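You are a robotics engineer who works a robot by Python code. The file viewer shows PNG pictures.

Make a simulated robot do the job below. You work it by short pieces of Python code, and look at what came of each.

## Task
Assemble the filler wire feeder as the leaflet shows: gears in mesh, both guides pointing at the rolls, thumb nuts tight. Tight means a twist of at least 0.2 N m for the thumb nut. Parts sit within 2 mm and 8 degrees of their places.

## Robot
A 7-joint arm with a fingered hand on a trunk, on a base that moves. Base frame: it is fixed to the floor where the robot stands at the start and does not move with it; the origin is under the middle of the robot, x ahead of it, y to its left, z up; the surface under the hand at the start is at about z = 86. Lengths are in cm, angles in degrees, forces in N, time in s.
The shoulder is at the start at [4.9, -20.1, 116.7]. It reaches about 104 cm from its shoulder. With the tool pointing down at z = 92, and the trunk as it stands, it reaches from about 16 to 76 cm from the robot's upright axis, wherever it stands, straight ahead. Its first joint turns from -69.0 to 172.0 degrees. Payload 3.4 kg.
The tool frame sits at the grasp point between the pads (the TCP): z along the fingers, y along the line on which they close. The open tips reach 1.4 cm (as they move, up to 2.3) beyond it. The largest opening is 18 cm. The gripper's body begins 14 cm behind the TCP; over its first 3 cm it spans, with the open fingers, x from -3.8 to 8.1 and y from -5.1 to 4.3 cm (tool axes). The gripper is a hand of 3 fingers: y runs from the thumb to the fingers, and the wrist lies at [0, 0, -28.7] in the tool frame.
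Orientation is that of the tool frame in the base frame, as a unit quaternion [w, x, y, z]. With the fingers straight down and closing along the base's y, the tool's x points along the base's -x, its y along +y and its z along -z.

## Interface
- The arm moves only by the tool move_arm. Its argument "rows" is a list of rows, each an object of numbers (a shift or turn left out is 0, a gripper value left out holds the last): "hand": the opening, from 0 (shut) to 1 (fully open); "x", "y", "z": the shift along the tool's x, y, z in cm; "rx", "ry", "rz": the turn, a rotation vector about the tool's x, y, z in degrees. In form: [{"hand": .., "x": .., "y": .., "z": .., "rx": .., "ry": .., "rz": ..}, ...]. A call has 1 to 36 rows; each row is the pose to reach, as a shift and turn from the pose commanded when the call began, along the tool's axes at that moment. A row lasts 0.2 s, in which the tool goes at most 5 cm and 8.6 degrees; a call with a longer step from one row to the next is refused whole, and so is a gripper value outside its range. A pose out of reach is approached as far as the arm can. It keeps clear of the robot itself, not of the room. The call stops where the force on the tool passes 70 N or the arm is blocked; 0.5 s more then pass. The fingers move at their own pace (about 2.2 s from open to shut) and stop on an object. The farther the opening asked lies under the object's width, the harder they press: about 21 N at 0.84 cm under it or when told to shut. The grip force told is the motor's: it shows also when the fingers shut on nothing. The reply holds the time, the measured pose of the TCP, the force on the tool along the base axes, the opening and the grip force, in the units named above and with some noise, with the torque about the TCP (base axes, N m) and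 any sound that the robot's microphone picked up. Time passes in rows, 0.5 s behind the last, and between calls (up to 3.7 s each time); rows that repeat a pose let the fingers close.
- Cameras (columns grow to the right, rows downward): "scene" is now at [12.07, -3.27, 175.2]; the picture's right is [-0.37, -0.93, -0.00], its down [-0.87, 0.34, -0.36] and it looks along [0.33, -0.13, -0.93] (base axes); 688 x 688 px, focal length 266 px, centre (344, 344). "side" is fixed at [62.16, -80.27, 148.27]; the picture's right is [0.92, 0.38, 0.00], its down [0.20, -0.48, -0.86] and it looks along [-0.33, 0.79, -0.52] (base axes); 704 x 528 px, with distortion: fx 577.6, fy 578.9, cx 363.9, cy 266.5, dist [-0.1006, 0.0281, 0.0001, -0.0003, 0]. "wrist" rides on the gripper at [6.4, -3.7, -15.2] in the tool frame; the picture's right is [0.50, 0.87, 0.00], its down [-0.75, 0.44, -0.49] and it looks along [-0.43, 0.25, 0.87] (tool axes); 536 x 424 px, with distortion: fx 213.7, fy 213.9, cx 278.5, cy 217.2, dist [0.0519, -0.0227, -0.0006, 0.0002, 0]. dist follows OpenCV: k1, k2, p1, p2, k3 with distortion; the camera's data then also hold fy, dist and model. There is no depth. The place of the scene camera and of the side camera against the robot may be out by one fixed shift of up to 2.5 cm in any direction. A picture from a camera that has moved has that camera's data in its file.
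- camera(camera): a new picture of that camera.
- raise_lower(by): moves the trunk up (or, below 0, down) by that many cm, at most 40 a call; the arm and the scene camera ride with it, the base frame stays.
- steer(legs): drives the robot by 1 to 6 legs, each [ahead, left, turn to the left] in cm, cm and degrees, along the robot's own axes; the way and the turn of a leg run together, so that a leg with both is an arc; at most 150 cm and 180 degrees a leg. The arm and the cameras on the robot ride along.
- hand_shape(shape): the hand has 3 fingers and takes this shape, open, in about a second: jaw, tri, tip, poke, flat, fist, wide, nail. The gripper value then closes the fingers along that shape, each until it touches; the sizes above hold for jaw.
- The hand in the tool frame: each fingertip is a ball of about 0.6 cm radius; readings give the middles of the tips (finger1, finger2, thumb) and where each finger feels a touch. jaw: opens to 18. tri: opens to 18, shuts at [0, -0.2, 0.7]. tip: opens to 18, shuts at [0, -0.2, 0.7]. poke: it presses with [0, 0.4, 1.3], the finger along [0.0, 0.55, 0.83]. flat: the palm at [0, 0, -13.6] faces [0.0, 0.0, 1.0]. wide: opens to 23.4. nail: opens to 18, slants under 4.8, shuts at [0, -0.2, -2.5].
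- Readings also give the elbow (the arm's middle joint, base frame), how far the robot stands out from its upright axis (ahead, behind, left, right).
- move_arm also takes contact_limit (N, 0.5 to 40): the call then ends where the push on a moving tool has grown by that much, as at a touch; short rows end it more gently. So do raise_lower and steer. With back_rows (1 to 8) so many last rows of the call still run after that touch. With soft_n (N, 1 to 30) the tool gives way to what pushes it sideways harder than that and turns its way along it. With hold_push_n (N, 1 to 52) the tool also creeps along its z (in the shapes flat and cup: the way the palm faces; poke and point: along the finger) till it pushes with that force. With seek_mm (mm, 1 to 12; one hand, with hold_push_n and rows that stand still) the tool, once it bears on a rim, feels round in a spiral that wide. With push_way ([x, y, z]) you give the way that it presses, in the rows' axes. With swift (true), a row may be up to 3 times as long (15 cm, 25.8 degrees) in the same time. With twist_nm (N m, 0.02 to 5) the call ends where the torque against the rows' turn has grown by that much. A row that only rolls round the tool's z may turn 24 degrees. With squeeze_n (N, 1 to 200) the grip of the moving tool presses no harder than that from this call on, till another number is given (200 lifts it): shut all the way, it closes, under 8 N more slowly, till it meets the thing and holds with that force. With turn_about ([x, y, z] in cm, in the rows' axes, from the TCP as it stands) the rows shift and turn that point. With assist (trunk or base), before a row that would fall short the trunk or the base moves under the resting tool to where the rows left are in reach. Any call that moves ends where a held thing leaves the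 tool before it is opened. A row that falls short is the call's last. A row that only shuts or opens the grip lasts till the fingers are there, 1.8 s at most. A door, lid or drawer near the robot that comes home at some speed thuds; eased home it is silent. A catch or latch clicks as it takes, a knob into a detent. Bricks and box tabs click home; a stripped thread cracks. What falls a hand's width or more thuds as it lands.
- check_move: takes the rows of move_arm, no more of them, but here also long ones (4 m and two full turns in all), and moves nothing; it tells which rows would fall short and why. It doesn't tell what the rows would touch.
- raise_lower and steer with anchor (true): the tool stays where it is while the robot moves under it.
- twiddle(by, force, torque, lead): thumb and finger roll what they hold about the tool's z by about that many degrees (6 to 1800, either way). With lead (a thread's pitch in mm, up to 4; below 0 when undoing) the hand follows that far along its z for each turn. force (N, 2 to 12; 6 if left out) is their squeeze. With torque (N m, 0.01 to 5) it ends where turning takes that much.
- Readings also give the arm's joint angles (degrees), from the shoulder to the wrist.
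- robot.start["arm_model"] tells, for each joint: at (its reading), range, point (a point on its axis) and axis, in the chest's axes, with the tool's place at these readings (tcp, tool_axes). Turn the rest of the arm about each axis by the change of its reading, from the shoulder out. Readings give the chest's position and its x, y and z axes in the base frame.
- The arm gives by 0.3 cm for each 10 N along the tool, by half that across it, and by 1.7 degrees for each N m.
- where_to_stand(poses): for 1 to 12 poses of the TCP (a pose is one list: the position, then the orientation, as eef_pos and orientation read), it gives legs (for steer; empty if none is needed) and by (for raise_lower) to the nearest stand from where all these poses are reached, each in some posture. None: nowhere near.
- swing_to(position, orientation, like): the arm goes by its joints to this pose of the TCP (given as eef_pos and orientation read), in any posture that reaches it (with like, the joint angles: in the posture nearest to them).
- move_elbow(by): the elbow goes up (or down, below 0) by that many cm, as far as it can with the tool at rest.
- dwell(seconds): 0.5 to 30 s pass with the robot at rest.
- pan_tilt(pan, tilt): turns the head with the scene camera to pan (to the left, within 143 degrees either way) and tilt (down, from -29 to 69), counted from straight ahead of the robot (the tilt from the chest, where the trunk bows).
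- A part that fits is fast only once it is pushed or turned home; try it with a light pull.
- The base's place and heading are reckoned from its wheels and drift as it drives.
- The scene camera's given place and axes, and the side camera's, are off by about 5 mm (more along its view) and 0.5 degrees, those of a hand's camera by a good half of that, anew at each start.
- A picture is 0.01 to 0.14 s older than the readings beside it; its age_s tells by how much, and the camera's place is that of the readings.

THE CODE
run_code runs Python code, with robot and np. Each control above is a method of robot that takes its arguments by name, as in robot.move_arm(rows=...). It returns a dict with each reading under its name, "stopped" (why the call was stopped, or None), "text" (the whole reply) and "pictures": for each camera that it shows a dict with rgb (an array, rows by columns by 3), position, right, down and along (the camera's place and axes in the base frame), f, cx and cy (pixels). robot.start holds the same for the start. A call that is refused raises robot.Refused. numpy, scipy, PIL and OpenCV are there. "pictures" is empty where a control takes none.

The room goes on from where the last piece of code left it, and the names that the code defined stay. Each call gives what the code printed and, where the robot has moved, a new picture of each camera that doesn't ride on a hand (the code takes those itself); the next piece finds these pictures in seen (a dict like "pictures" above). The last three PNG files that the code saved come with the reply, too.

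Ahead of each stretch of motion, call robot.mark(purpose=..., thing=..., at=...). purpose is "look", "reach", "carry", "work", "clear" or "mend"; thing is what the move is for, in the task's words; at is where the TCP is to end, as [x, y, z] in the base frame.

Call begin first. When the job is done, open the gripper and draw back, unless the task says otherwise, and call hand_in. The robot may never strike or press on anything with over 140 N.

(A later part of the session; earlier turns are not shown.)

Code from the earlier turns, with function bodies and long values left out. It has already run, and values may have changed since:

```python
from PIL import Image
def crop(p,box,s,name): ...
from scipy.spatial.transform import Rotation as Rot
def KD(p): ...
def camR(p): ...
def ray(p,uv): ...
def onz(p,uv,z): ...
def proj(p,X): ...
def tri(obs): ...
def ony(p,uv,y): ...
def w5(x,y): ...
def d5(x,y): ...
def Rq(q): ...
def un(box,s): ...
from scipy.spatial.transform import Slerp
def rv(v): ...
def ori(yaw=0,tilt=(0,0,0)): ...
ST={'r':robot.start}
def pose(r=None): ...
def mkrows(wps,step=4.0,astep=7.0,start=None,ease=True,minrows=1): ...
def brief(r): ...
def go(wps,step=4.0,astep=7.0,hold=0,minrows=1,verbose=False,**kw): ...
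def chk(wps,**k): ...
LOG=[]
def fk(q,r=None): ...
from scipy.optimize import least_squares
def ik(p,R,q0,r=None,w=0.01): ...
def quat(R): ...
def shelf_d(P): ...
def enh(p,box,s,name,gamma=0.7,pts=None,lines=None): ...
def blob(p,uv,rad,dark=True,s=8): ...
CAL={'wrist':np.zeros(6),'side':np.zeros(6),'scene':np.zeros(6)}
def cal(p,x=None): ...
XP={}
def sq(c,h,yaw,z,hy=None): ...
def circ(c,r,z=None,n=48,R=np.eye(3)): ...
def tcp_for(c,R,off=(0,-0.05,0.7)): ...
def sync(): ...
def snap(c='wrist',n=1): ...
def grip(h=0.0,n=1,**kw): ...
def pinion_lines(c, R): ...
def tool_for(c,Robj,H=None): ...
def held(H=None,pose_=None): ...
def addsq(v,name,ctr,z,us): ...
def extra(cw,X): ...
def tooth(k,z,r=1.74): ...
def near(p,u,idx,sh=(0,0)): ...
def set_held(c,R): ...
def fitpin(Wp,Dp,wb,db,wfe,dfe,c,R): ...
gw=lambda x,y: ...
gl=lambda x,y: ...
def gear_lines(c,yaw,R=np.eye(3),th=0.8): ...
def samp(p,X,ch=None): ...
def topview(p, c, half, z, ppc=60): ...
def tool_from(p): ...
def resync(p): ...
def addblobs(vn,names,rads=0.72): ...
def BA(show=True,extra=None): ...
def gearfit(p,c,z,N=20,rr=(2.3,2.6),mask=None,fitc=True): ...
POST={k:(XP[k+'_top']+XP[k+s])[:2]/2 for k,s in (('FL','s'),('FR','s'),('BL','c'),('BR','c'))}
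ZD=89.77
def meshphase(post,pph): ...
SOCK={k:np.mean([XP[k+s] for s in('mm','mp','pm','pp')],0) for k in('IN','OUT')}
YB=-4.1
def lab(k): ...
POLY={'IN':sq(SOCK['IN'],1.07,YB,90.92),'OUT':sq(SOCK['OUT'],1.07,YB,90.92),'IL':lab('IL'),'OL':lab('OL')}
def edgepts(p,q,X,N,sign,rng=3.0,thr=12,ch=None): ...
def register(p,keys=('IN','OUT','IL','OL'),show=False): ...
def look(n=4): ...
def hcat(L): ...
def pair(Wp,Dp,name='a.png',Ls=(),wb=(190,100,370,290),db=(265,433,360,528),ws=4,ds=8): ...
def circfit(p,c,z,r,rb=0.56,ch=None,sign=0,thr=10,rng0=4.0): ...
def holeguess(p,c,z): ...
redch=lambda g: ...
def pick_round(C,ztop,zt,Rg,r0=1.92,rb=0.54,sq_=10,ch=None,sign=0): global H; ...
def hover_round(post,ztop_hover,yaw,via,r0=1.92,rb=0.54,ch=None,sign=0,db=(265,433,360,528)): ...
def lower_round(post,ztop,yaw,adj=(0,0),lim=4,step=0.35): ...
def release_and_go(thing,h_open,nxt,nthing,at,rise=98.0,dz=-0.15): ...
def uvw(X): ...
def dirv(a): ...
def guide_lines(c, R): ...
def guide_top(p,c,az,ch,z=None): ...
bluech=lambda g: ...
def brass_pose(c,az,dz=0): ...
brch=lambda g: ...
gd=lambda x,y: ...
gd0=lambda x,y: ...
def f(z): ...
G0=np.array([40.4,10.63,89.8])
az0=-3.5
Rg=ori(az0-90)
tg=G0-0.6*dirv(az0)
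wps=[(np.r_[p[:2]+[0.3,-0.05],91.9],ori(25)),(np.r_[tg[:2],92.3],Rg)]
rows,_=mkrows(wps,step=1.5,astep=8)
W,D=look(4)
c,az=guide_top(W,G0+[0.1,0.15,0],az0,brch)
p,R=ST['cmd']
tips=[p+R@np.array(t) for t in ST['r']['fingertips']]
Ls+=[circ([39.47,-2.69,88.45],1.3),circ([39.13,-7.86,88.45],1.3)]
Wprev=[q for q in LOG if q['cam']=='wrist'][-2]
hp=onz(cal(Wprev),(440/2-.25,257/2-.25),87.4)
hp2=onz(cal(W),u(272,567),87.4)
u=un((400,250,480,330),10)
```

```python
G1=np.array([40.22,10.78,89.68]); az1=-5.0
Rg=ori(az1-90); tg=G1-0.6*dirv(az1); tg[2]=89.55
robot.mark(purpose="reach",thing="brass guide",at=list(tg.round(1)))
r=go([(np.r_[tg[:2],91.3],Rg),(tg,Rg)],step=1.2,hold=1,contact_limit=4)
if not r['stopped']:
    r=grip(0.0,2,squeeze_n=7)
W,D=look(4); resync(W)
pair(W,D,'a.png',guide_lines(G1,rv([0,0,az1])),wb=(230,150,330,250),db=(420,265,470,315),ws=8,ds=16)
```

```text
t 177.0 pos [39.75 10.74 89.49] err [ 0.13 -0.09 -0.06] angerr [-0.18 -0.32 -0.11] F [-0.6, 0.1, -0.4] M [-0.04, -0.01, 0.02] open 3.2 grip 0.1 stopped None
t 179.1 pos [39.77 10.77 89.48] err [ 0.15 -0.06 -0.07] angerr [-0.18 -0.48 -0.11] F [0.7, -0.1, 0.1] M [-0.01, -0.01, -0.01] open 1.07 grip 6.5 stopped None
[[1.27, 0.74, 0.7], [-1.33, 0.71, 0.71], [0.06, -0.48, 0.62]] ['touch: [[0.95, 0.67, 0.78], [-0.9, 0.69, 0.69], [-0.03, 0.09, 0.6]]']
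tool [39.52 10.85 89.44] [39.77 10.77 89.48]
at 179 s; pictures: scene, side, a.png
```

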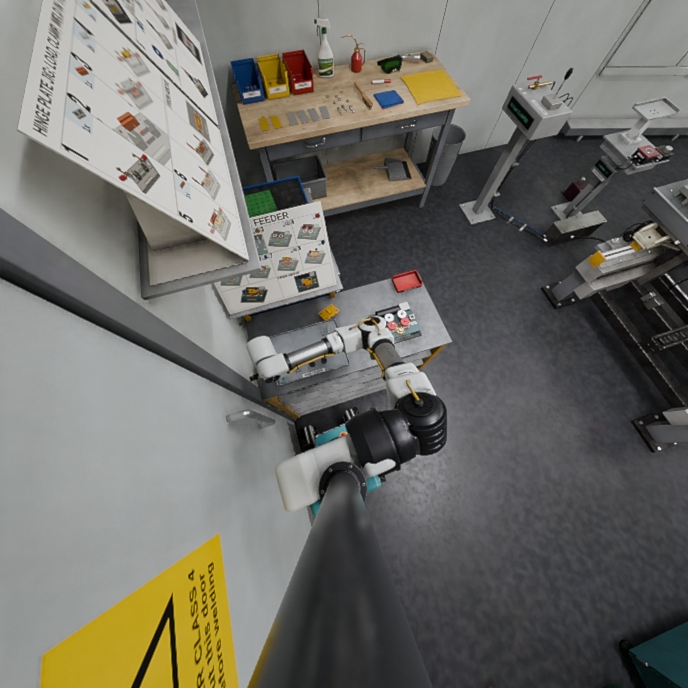

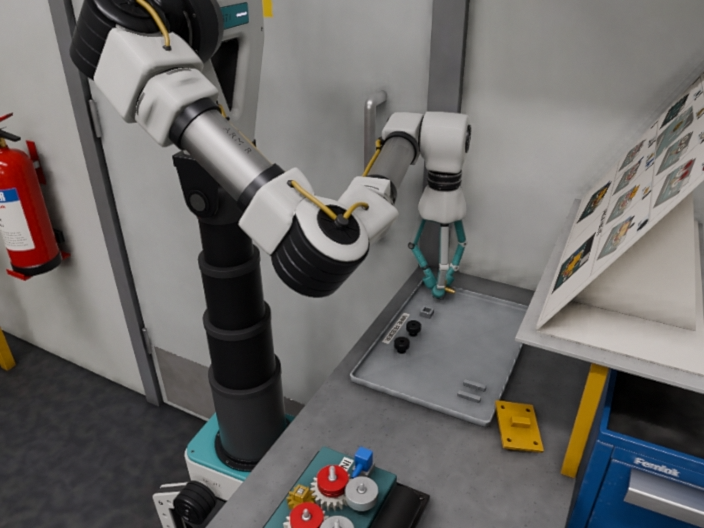

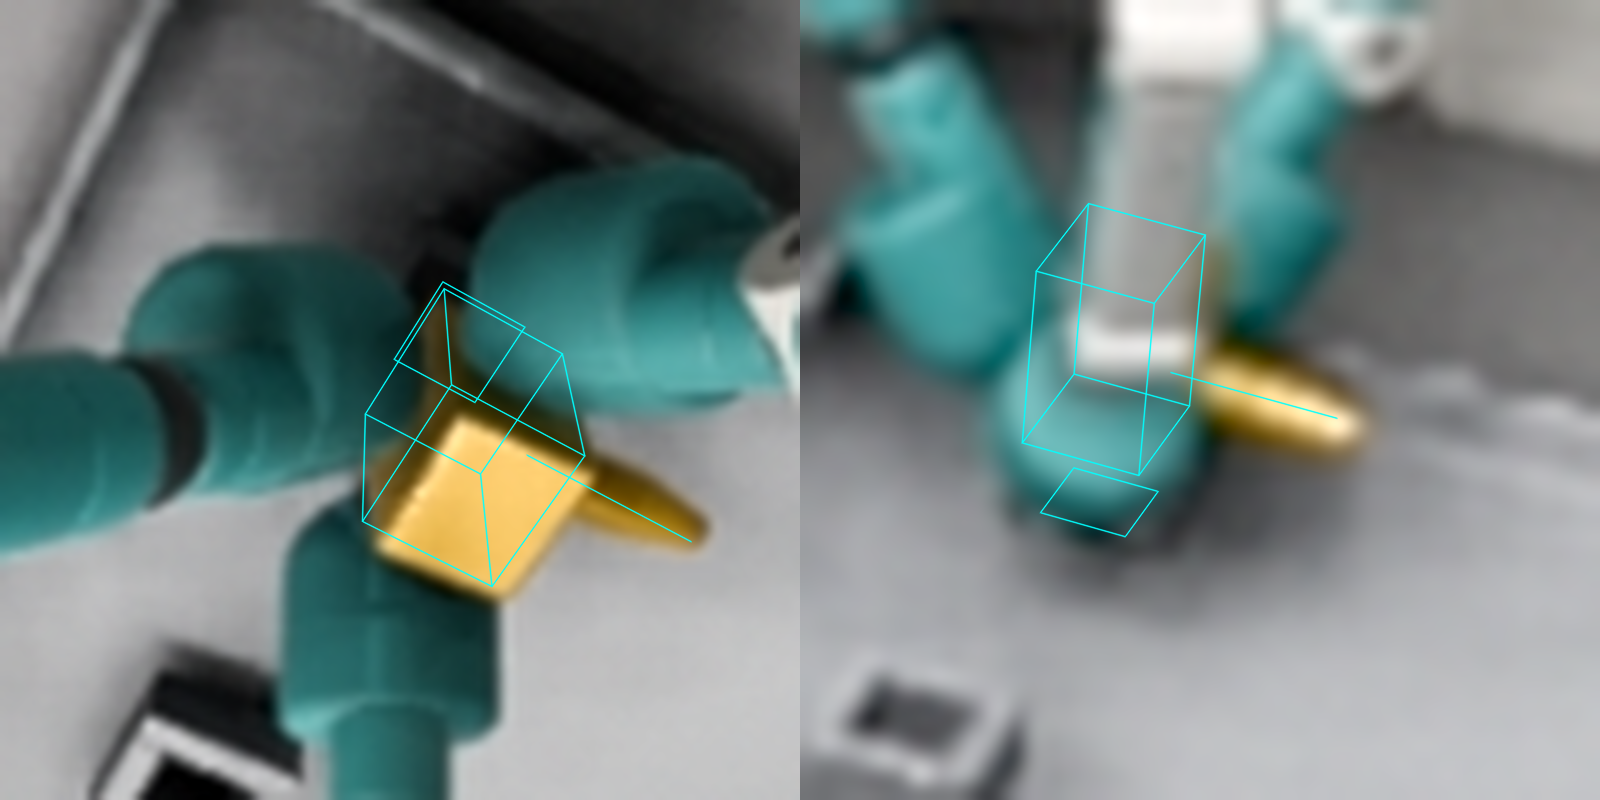

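```python
p,R=ST['cmd']
robot.mark(purpose="carry",thing="brass guide",at=[42.9,-51.7,93.3])
r=go([(p+[0,0,3.0],R)],step=1.0,contact_limit=5)
print(r['fingertips'],r.get('touch'))
W,D=look(4); resync(W)
p,R=ST['cmd']
H={'c':np.array([0,0.85,-0.2]),'R':R.T@rv([0,0,az1])}
c,Ro=held(H,ST['cmd'])
pair(W,D,'a.png',guide_lines(c,Ro),wb=(230,150,330,250),db=(420,255,470,305),ws=8,ds=16)
```

```text
t 180.8 pos [39.68 10.82 92.42] err [ 0.04  0.01 -0.04] angerr [ 0.1  -0.23 -0.09] F [0.1, -0.3, -0.5] M [0.0, 0.07, 0.01] open 1.03 grip 7.7 stopped None
[[1.33, 0.66, 0.73], [-1.31, 0.66, 0.63], [0.06, -0.48, 0.62]] [[0.95, 0.63, 0.64], [-0.88, 0.63, 0.58], [0.0, 0.04, 0.76]]
tool [39.74 10.91 92.43] [39.68 10.82 92.42]
at 181 s; pictures: scene, side, a.png
```

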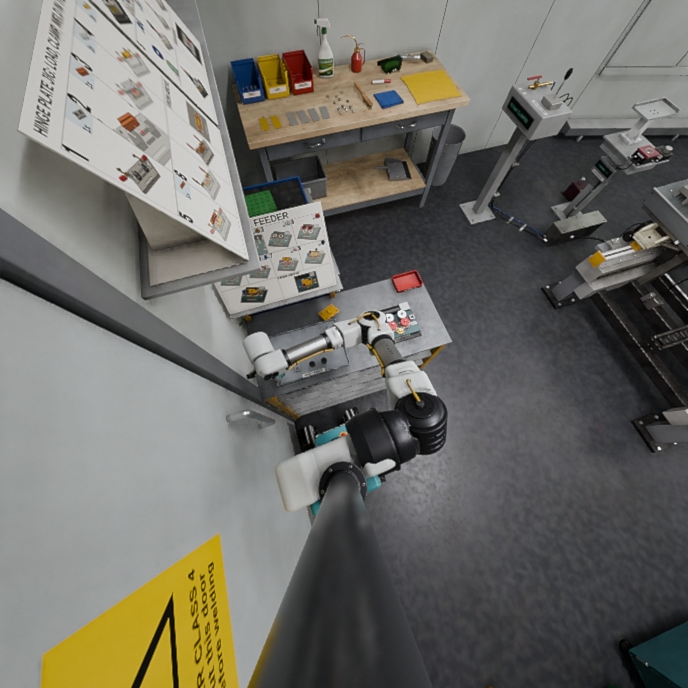

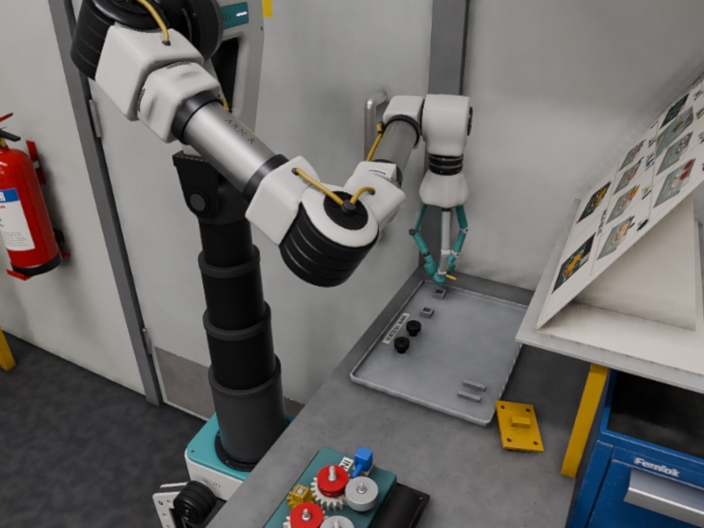

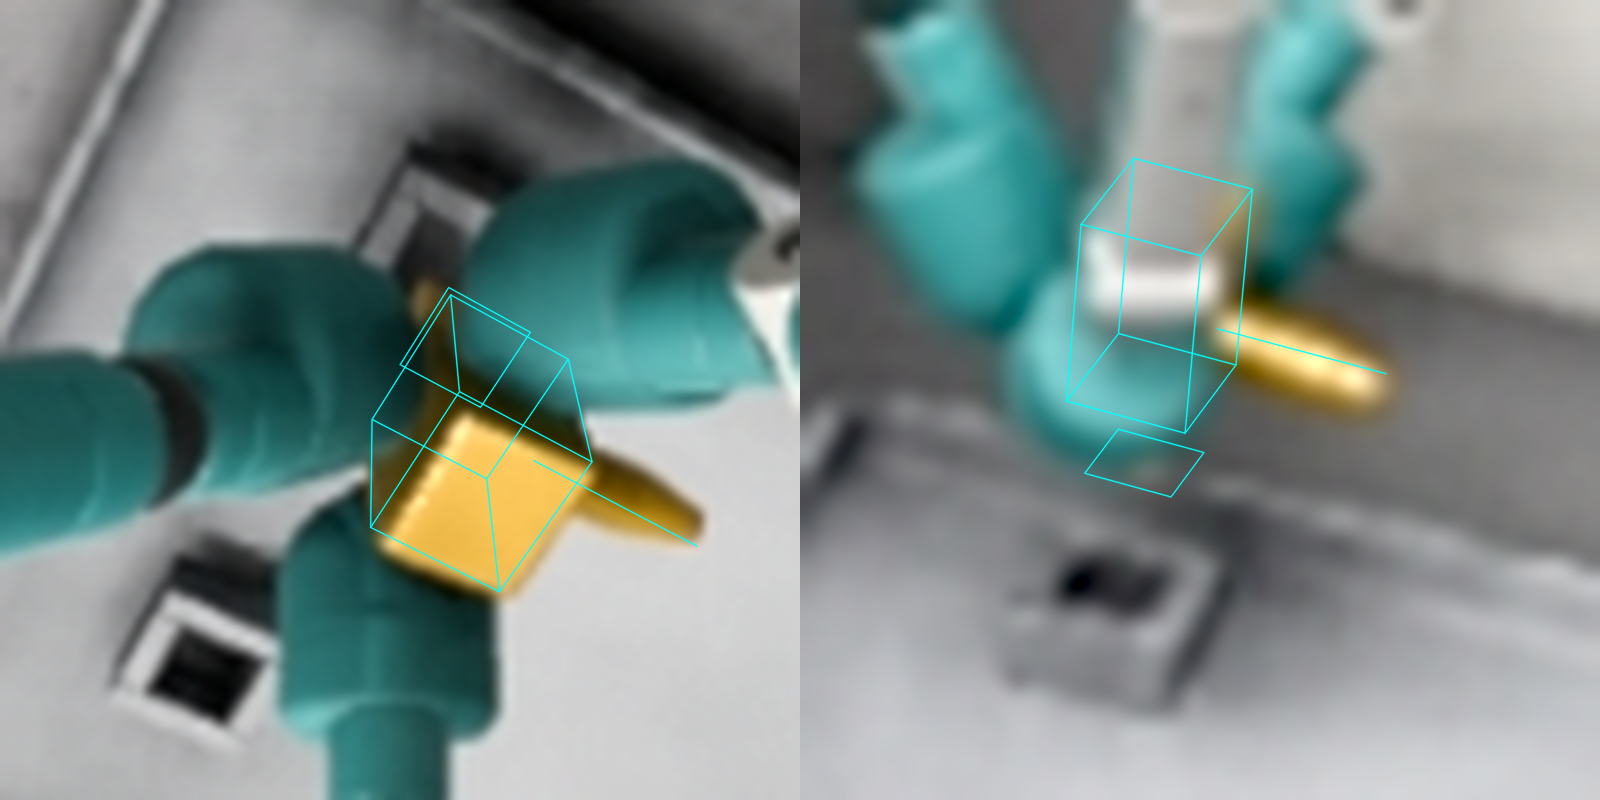

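```python
uw=un((230,150,330,250),8); ud=un((420,255,470,305),16)
def fitguide(obs,c0,R0,pw=0.05):
    def f(x):
        c=c0+x[:3]; R=R0@rv(x[3:6]); s=x[6]; res=[]
        for pic,loc,uv,w,sc in obs:
            l=np.array(loc,float)
            if sc: l[:2]*=s
            res+=list(w*(proj(cal(pic),c+R@l)[0]-np.array(uv)))
        return np.r_[res,x[:3]/0.5,x[3:6]*pw,(s-1)/0.1]
    s=least_squares(f,np.r_[np.zeros(6),1.]); x=s.x
    print('x',x,'res',np.round(s.fun[:-7],1)); return c0+x[:3],R0@rv(x[3:6])
obs=[(W,[-.75,.85,0],uw(464,409),1,1),(W,[.75,.85,0],uw(597,473),1,1),(W,[.75,-.85,0],uw(508,603),1,1),(W,[-.75,-.85,0],uw(378,545),1,1),
 (W,[2.87,0,-1.47],uw(700,524),1,0),(W,[1.2,0,-1.47],uw(603,481),0.3,0),(W,[-.55,.55,-3.58],uw(421,283),1,0),
 (D,[2.87,0,-1.47],ud(1392-800,392),0.7,0),(D,[1.2,0,-1.47],ud(1260-800,340),0.5,0)]
c2,Ro2=fitguide(obs,c,Ro)
set_held(c2,Ro2); print(H, np.degrees(Rot.from_matrix(rv([0,0,-az1])@Ro2).as_rotvec()))
pair(W,D,'a.png',guide_lines(c2,Ro2),wb=(230,150,330,250),db=(420,255,470,305),ws=8,ds=16)
```

```text
x [ 0.12 -0.08  0.06  1.34  6.06  2.83  1.01] res [-0.3  0.3  0.1 -0.6  0.4 -0.4  0.2  0.5 -0.6  0.3 -1.4 -0.3  0.7 -0.  -0.4 -0.3 -0.3  0. ]
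{'c': array([-0.07,  0.98, -0.26]), 'R': array([[ 0.05,  1.  , -0.02],
       [ 0.99, -0.05,  0.12],
       [ 0.12, -0.03, -0.99]])} [1.34 6.06 2.83]
at 181 s; pictures: a.png
```

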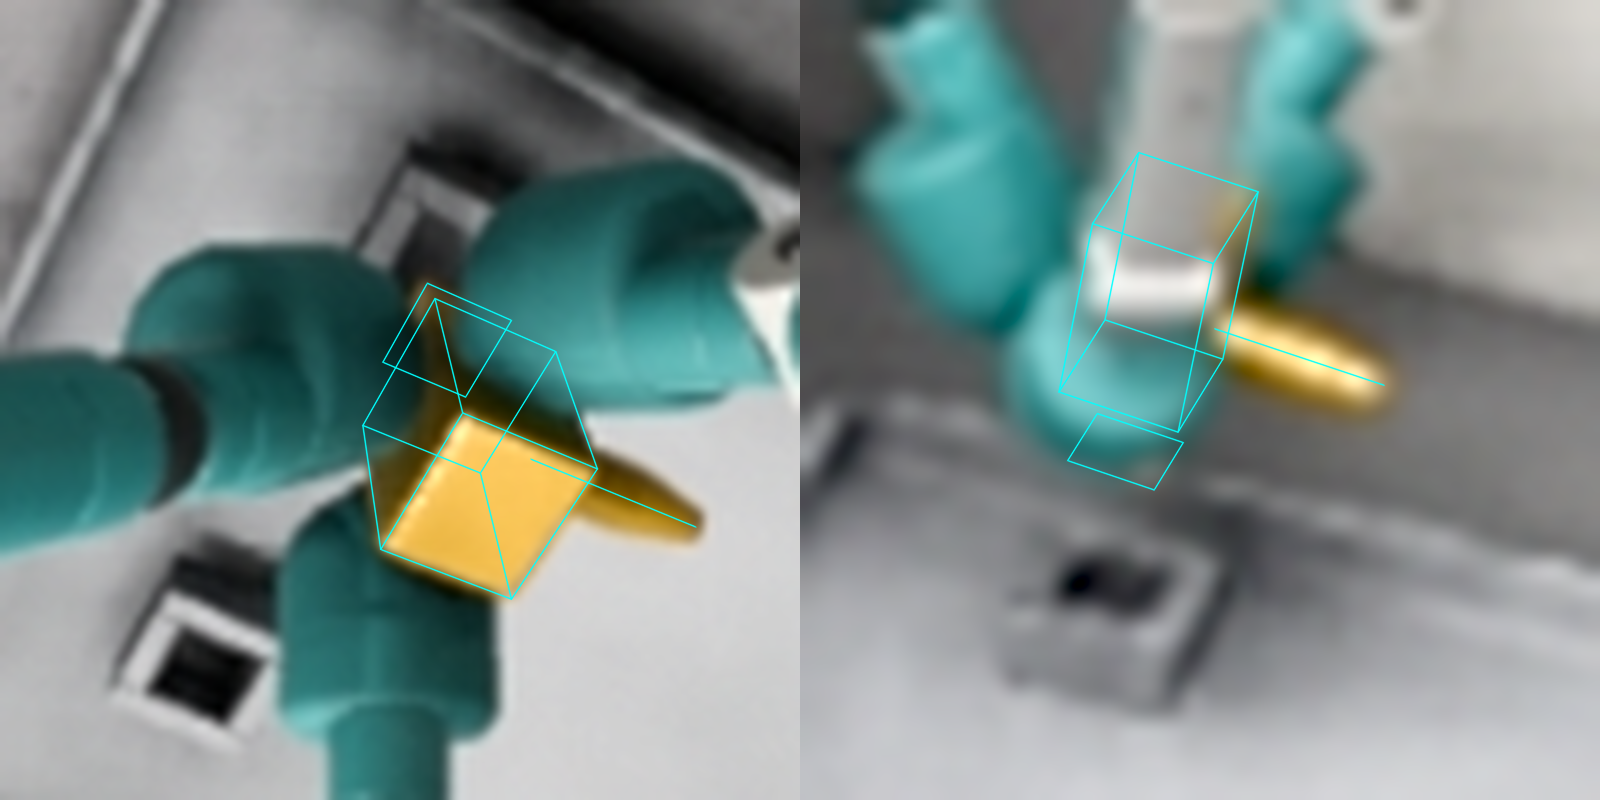

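```python
Robj=rv([0,0,YB+90])
top=np.r_[SOCK['OUT'][:2],90.92+0.9+3.58]
pt,Rt=tool_for(top,Robj)
p,R=ST['cmd']
Rmid=Slerp([0,1],Rot.from_matrix([R,Rt]))
wps=[(p+[0,-3,3.0],Rmid(0.05).as_matrix()),(np.array([40.5,-25,99.6]),Rmid(0.6).as_matrix()),(np.array([42.5,-48,99.6]),Rmid(0.97).as_matrix()),(pt+[0,0,3.0],Rt),(pt,Rt)]
chk(wps,step=3.5,astep=7)
r=go(wps,step=3.5,astep=7,hold=2,verbose=True)
W,D=look(4); resync(W)
c,Ro=held(H,ST['cmd'])
Ls=guide_lines(c,Ro)+[sq(SOCK['OUT'],0.6,YB,90.92),sq(SOCK['OUT'],0.95,YB,90.92)]
print(proj(cal(D),c))
pair(W,D,'a.png',Ls,wb=(200,110,360,270),db=(270,448,350,528),ws=5,ds=10)
```

```text
21 every row is in reach
fingertips at the last pose, as now bent (base frame): [[41.5, -51.1, 94.7], [44.1, -51.4, 94.8], [42.7, -52.3, 94.7]]
t 186.3 pos [ 42.76 -51.9   95.26] err [-0.04 -0.03  0.24] angerr [-0.27  0.35 -0.13] F [-0.1, 1.0, -0.4] M [0.0, -0.02, 0.02] open 0.92 grip 7.0 stopped None
time_s: 186.3
eef_pos: [42.76, -51.9, 95.26]
orientation: [0.011, 0.063, 0.996, 0.055]
contact_force: [-0.1, 1.0, -0.4]
mean force: [0.13, -0.16, -0.78]
moment: [0.0, -0.02, 0.02]
opening: 0.92
finger_force: 7.0
shape: tip
fingertips: [[1.16, 0.5, 0.59], [-1.38, 0.64, 0.7], [-0.04, -0.49, 0.7]]
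touch: [[0.76, 0.51, 0.58], [-0.94, 0.61, 0.61], [-0.02, 0.13, 0.69]]
joint angles: [59.5, 87.3, -76.7, 109.2, 87.9, -70.3, -61.6]
elbow: [6.5, -58.13, 135.0]
joints allow a turn about the tool's z of: [230.0, -110.0]
trunk travel left (down, up): [-47.5, 6.8]
robot x, y, heading: [0.24, -0.25, 0.2]
stands out: [49.1, 25.6, 23.8, 66.0]
chest position: [0.36, -0.81, 136.8]
chest axes: [[1.0, 0.0, -0.0042], [0.0, 1.0, 0.0065], [0.0042, -0.0065, 1.0]]
head pan, tilt: [-21.5, 68.8]
tool [ 42.64 -51.94  95.17] [ 42.76 -51.9   95.26]
[[297.15 538.81]]
at 186 s; pictures: scene, side, a.png
```

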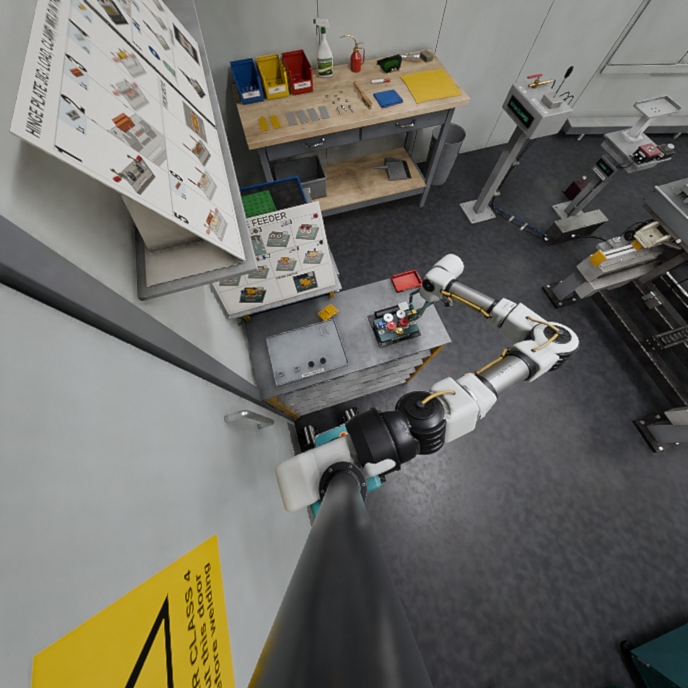

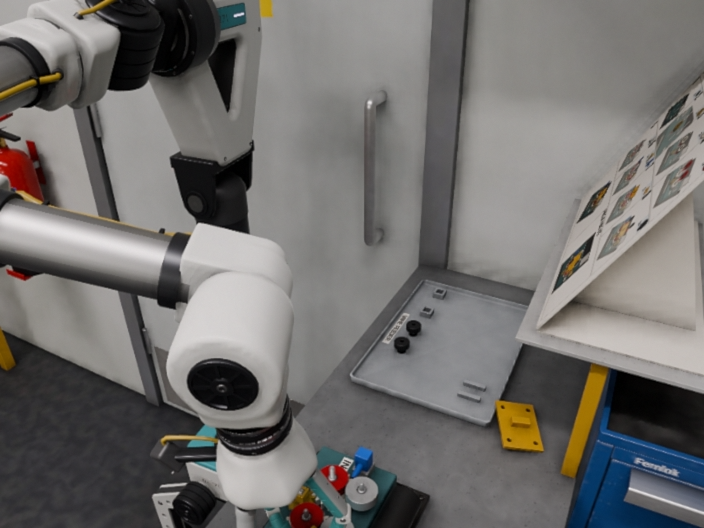

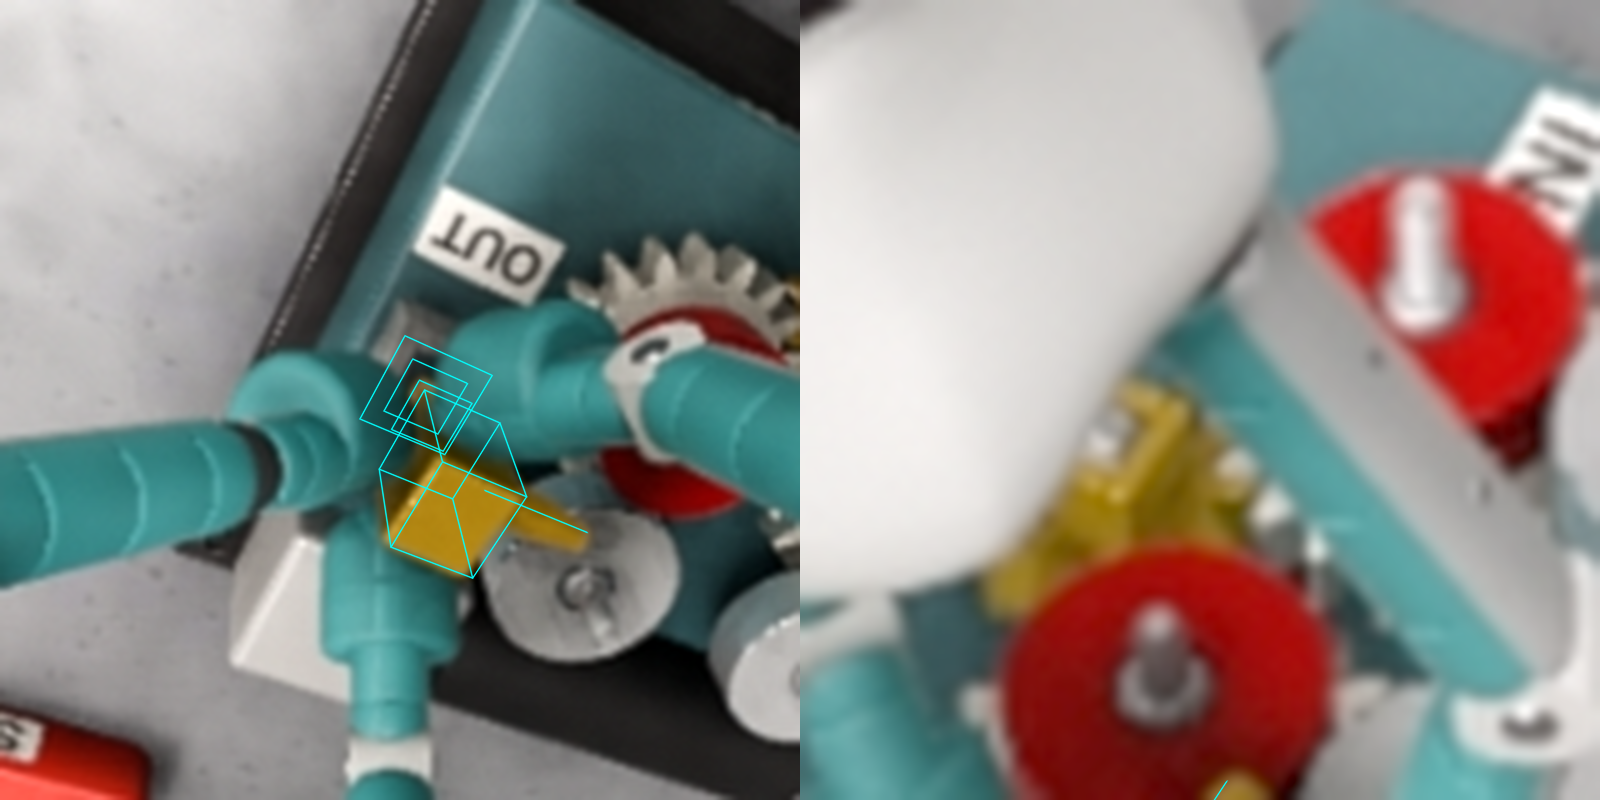

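```python
box=(255,155,335,235)
a=enh(W,box,10,None,gamma=0.8); b=enh(W,box,10,None,gamma=0.8,lines=[proj(cal(W),l) for l in Ls])
Image.fromarray(hcat([a,b])).save('a.png')
print(XP.keys())
```

```text
dict_keys(['BL_bot', 'BL_top', 'BR_top', 'FL_bot', 'FL_top', 'FR_top', 'IN', 'blueN', 'blueT', 'brassN', 'brassT', 'corner_BL', 'corner_FL', 'gear1', 'gear2', 'h1', 'h2', 'h3', 'h4', 'hold', 'nut1', 'nut2', 'pin', 'red1', 'red2', 'roll_in', 'roll_out', 'screw', 'sq_top', 'BLc', 'BRc', 'FLs', 'FRs', 'ILmm', 'ILpm', 'ILpp', 'INmm', 'INmp', 'INpm', 'INpp', 'OLmp', 'OLpm', 'OLpp', 'OUTmm', 'OUTmp', 'OUTpm', 'OUTpp', 'ILmp', 'OLmm'])
at 186 s; pictures: a.png
```

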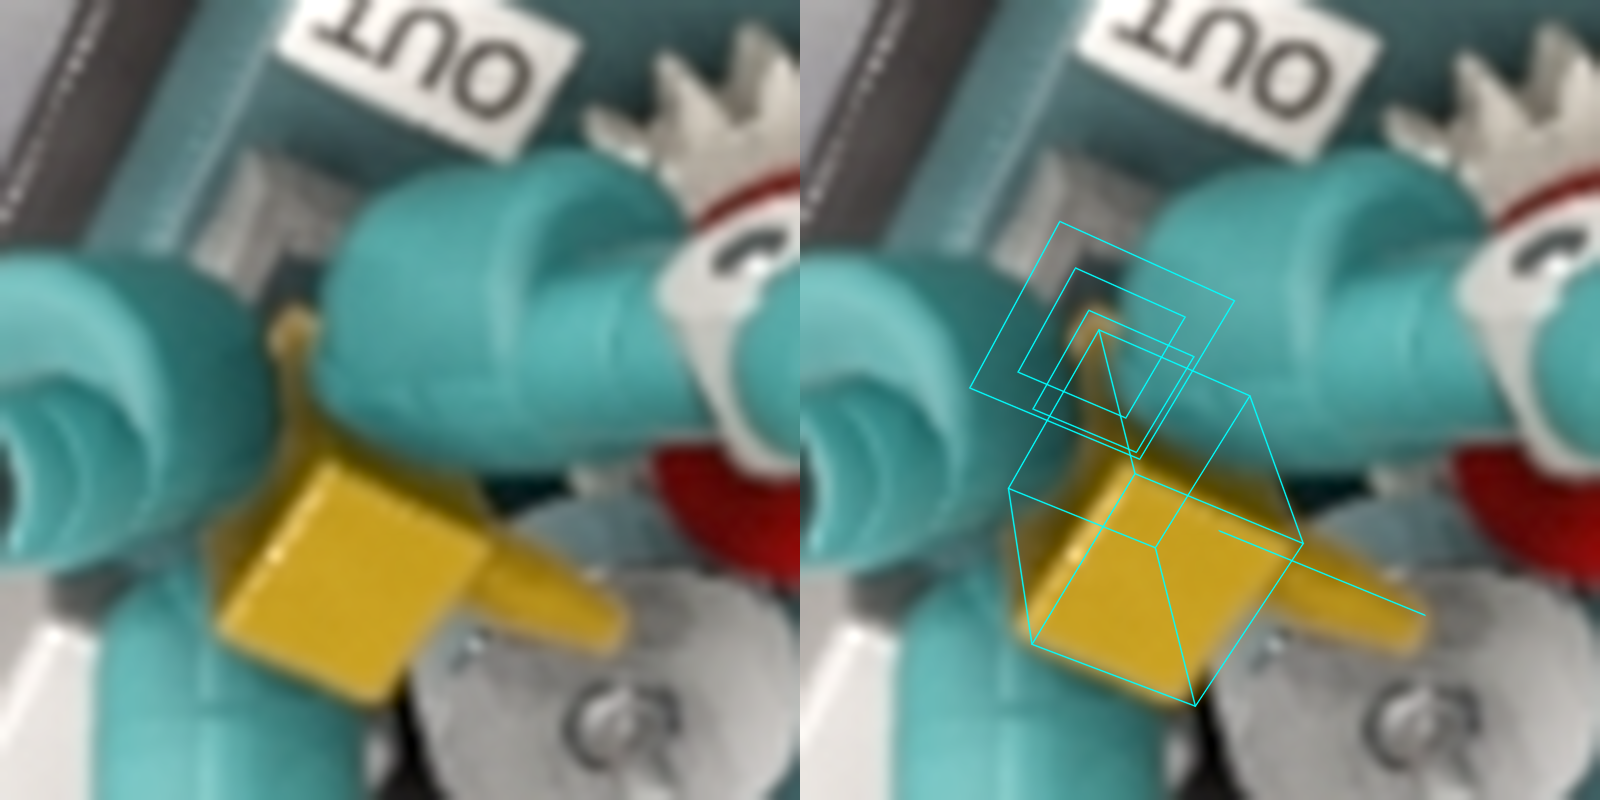

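```python
uw=un(box,10)
q=register(W,keys=('OL',))
c,Ro=held(H,tool_from(W))
obs=[(W,[-.75,.85,0],uw(327,458),1,1),(W,[.75,.85,0],uw(494,545),1,1),(W,[.75,-.85,0],uw(379,711),1,1),(W,[-.75,-.85,0],uw(212,632),1,1),
 (W,[2.87,0,-1.47],uw(622,631),1,0),(W,[1.4,0,-1.47],uw(498,574),0.4,0),(W,[-.55,.55,-3.58],uw(290,303),1,0)]
c2,Ro2=fitguide(obs,c,Ro,pw=0.15)
print(c2,np.degrees(Rot.from_matrix(Robj.T@Ro2).as_rotvec()), 'peg',c2+Ro2@[0,0,-3.58])
Ls=guide_lines(c2,Ro2)
L2=[sq(SOCK['OUT'],0.6,YB,90.92),sq(SOCK['OUT'],0.95,YB,90.92),sq(SOCK['OUT'],0.95,YB,ZD),POLY['OL'],POLY['OUT']]+[circ(np.r_[POST[k][:2],92.57],r_) for k in POST for r_ in (0.5,1.9)]
box2=(235,135,355,255)
b=enh(W,box2,7,None,gamma=0.8,lines=[proj(cal(W),l) for l in Ls+L2]); a=enh(W,box2,7,None,gamma=0.8,lines=[proj(cal(q),l) for l in L2])
Image.fromarray(hcat([a,b])).save('a.png'); print(POLY['OUT'])
```

```text
reg [-0.08  0.13  0.03 -0.03 -0.03 -0.  ] n 24 mad 0.09
x [-0.06 -0.17  0.25  0.06 -2.33 -2.17  1.02] res [-0.1  0.3  0.3 -0.2  0.  -0.3  0.1  0.2 -0.2 -0.1 -0.8 -0.5  0.4  0.3]
[ 42.77 -51.18  95.79] [ 0.47 -2.1  -2.2 ] peg [ 42.75 -51.05  92.21]
[[ 44.13 -49.95  90.92]
 [ 41.99 -49.79  90.92]
 [ 41.84 -51.93  90.92]
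 [ 43.98 -52.08  90.92]
 [ 44.13 -49.95  90.92]]
at 186 s; pictures: a.png
```

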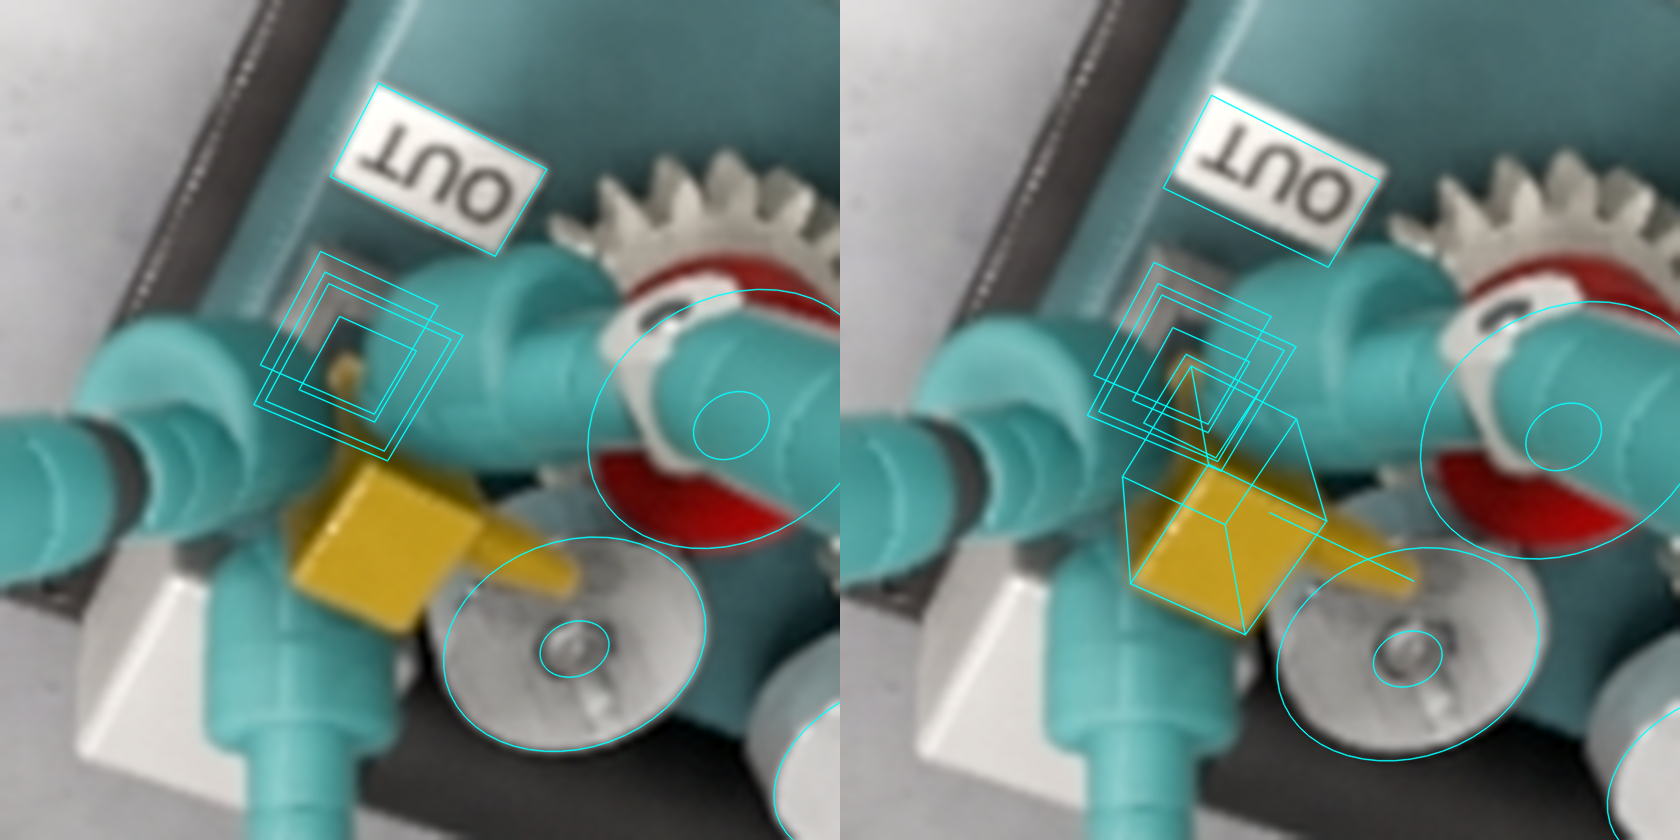

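```python
tp,tR=tool_from(W)
# true tool pose from the registered picture
dR=camR(q)@camR(W).T; tq=q['position']+dR@(tp-W['position']); tRq=dR@tR
print('tool by reading',tp,'registered',tq)
def fitguide2(obs,tp,tR,H0,mid,pw=0.1):
    def f(x):
        ct=H0['c']+x[:3]; Rt_=H0['R']@rv(x[3:6]); c=tp+tR@ct; R=tR@Rt_; res=[]
        for pic,loc,uv,w,sc in obs:
            l=np.array(loc,float)
            if sc: l[:2]*=x[6]
            res+=list(w*(proj(cal(pic),c+R@l)[0]-np.array(uv))/0.4)
        ax=Rt_[:,2]; m=ct+ax*(0.66-ct[2])/ax[2]
        return np.r_[res,(m[:2]-mid)/0.07,x[2]/0.12,x[3:6]*pw,(x[6]-1)/0.05]
    s=least_squares(f,np.r_[np.zeros(6),1.]); x=s.x
    print('x',x,'res',np.round(s.fun,1)); return {'c':H0['c']+x[:3],'R':H0['R']@rv(x[3:6])}
H2=fitguide2(obs,tp,tR,H,np.array([-0.09,0.86]),pw=0.2)
c3,Ro3=held(H2,(tq,tRq)); print(H2['c'],c3,np.degrees(Rot.from_matrix(Robj.T@Ro3).as_rotvec()),'peg',c3+Ro3@[0,0,-3.58],SOCK['OUT'])
```

```text
tool by reading [ 42.64 -51.94  95.17] registered [ 42.81 -51.97  95.21]
x [-0.04 -0.09 -0.11  0.33 -2.43 -2.09  1.03] res [-0.4  0.7  0.8 -0.4  0.1 -0.8  0.1  0.5 -1.  -0.5 -2.1 -1.2  1.5  1.1  0.1 -0.7 -0.9  0.1 -0.5 -0.4  0.5]
[-0.11  0.89 -0.37] [ 43.02 -51.15  95.68] [ 0.7  -2.19 -2.14] peg [ 42.98 -51.01  92.1 ] [ 42.98 -50.94  90.92]
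at 186 s; pictures: none, as the robot has not moved
```

```python
H=H2
def relgo(true_now,true_tgt):
    """pose to command so that the true tool goes from true_now to true_tgt"""
    p,R=ST['cmd']; return p+(true_tgt[0]-true_now[0]), (true_tgt[1]@true_now[1].T)@R
wps=[relgo((tq,tRq),tool_for(np.r_[SOCK['OUT'][:2],z],Robj,H)) for z in (94.9,93.1)]
r=go(wps,step=0.4,astep=2,contact_limit=2.5,verbose=True)
W,D=look(4)
Image.fromarray(enh(W,box2,7,None,gamma=0.8,lines=[proj(cal(W),l) for l in guide_lines(np.r_[SOCK['OUT'][:2],93.37],Robj)])).save('a.png')
print(held(H,pose()))
```

```text
t 188.3 pos [ 42.8  -51.81  92.87] err [ 0.09 -0.08  0.2 ] angerr [ 0.06 -0.17 -0.06] F [-0.4, -0.7, 1.0] M [0.05, -0.01, -0.03] open 0.91 grip 6.7 stopped None
time_s: 188.3
eef_pos: [42.8, -51.81, 92.87]
orientation: [0.017, 0.044, 0.998, 0.037]
contact_force: [-0.4, -0.7, 1.0]
moment: [0.05, -0.01, -0.03]
opening: 0.91
finger_force: 6.7
shape: tip
fingertips: [[1.32, 0.54, 0.61], [-1.37, 0.65, 0.63], [-0.04, -0.49, 0.7]]
touch: [[0.86, 0.45, 0.61], [-0.95, 0.65, 0.56], [0.06, 0.16, 0.62]]
joint angles: [57.3, 86.3, -78.2, 110.0, 83.1, -67.5, -60.8]
elbow: [7.42, -58.64, 134.16]
joints allow a turn about the tool's z of: [230.0, -110.0]
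trunk travel left (down, up): [-47.5, 6.8]
robot x, y, heading: [0.24, -0.25, 0.2]
stands out: [49.0, 25.6, 23.8, 66.0]
chest position: [0.34, -0.8, 136.8]
chest axes: [[1.0, 0.0, -0.0041], [0.0, 1.0, 0.0063], [0.0041, -0.0063, 1.0]]
head pan, tilt: [-21.5, 68.8]
(array([ 42.97, -50.97,  93.31]), array([[ 0.07, -1.  , -0.  ],
       [ 1.  ,  0.07, -0.  ],
       [ 0.  , -0.  ,  1.  ]]))
at 188 s; pictures: scene, side, a.png
```

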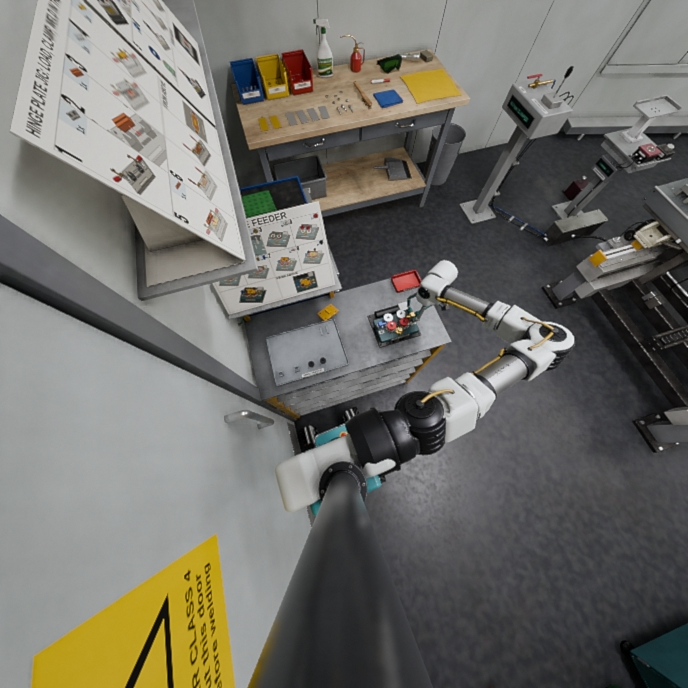

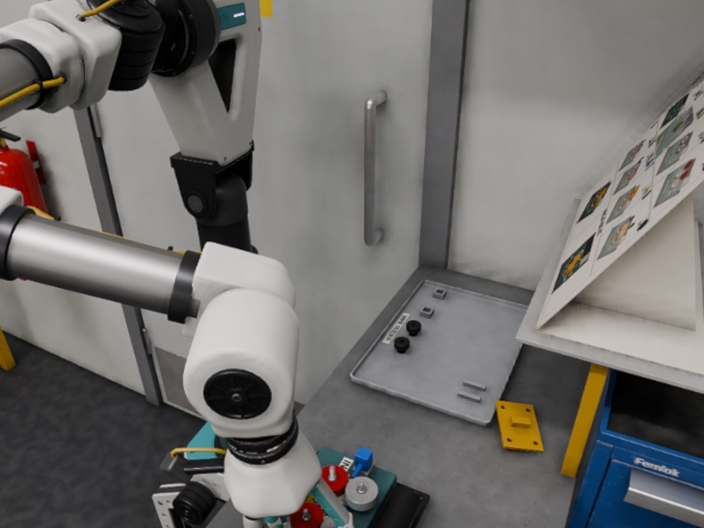

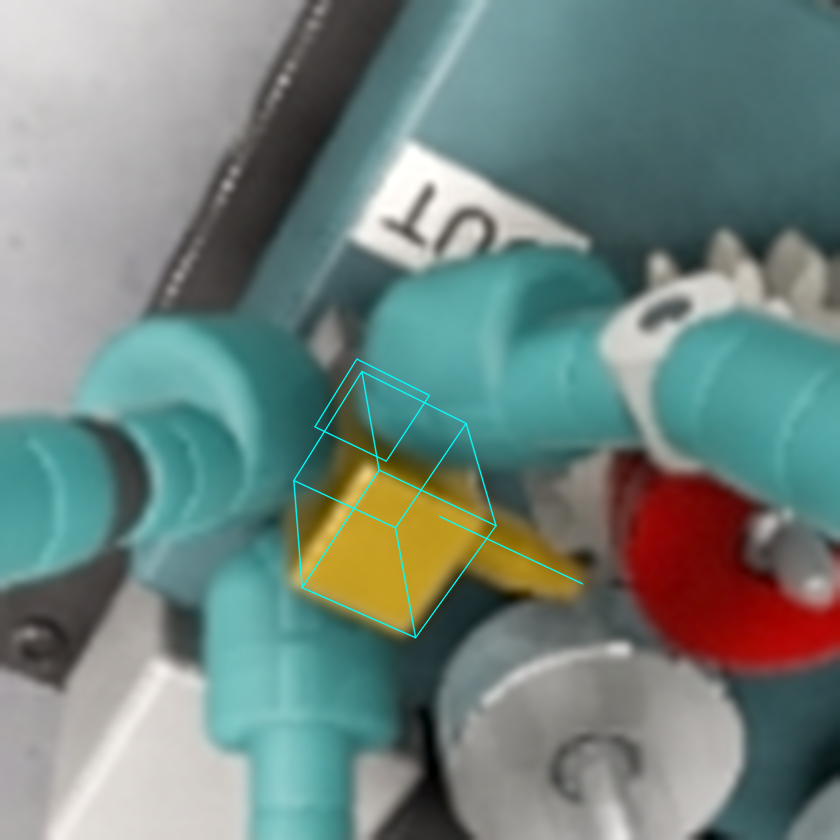

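```python
Dc=cal(D); S=snap('scene',3)
tv=topview(Dc,[54,-24],17,85.9,ppc=25)
im=Image.fromarray(tv); from PIL import ImageDraw
dr=ImageDraw.Draw(im)
for x in range(40,71,5):
    yy=(54+17-x)*25; dr.line([(0,yy),(850,yy)],fill=(0,255,255),width=1); dr.text((2,yy),str(x),fill=(255,0,0))
for y in range(-40,-6,5):
    xx=(-24+17-y)*25; dr.line([(xx,0),(xx,850)],fill=(0,255,255),width=1); dr.text((xx,2),str(y),fill=(255,0,0))
im.save('a.png')
crop(D,(440,290,640,490),5,'b.png')
crop(S,(290,240,430,380),7,'c.png')
for n in ['W9','W10','W6','WL']:
    p_=globals()[n]; print(n,p_['position'],p_['along'])
```

```text
W9 [ 49.33  -7.92 106.41] [ 0.27  0.41 -0.87]
W10 [ 48.88  -7.57 104.02] [ 0.31  0.39 -0.87]
W6 [ 44.43 -49.58 110.26] [-0.33  0.44 -0.83]
WL [ 33.92  -0.09 124.59] [ 0.81  0.   -0.58]
at 188 s; pictures: a.png, b.png, c.png
```

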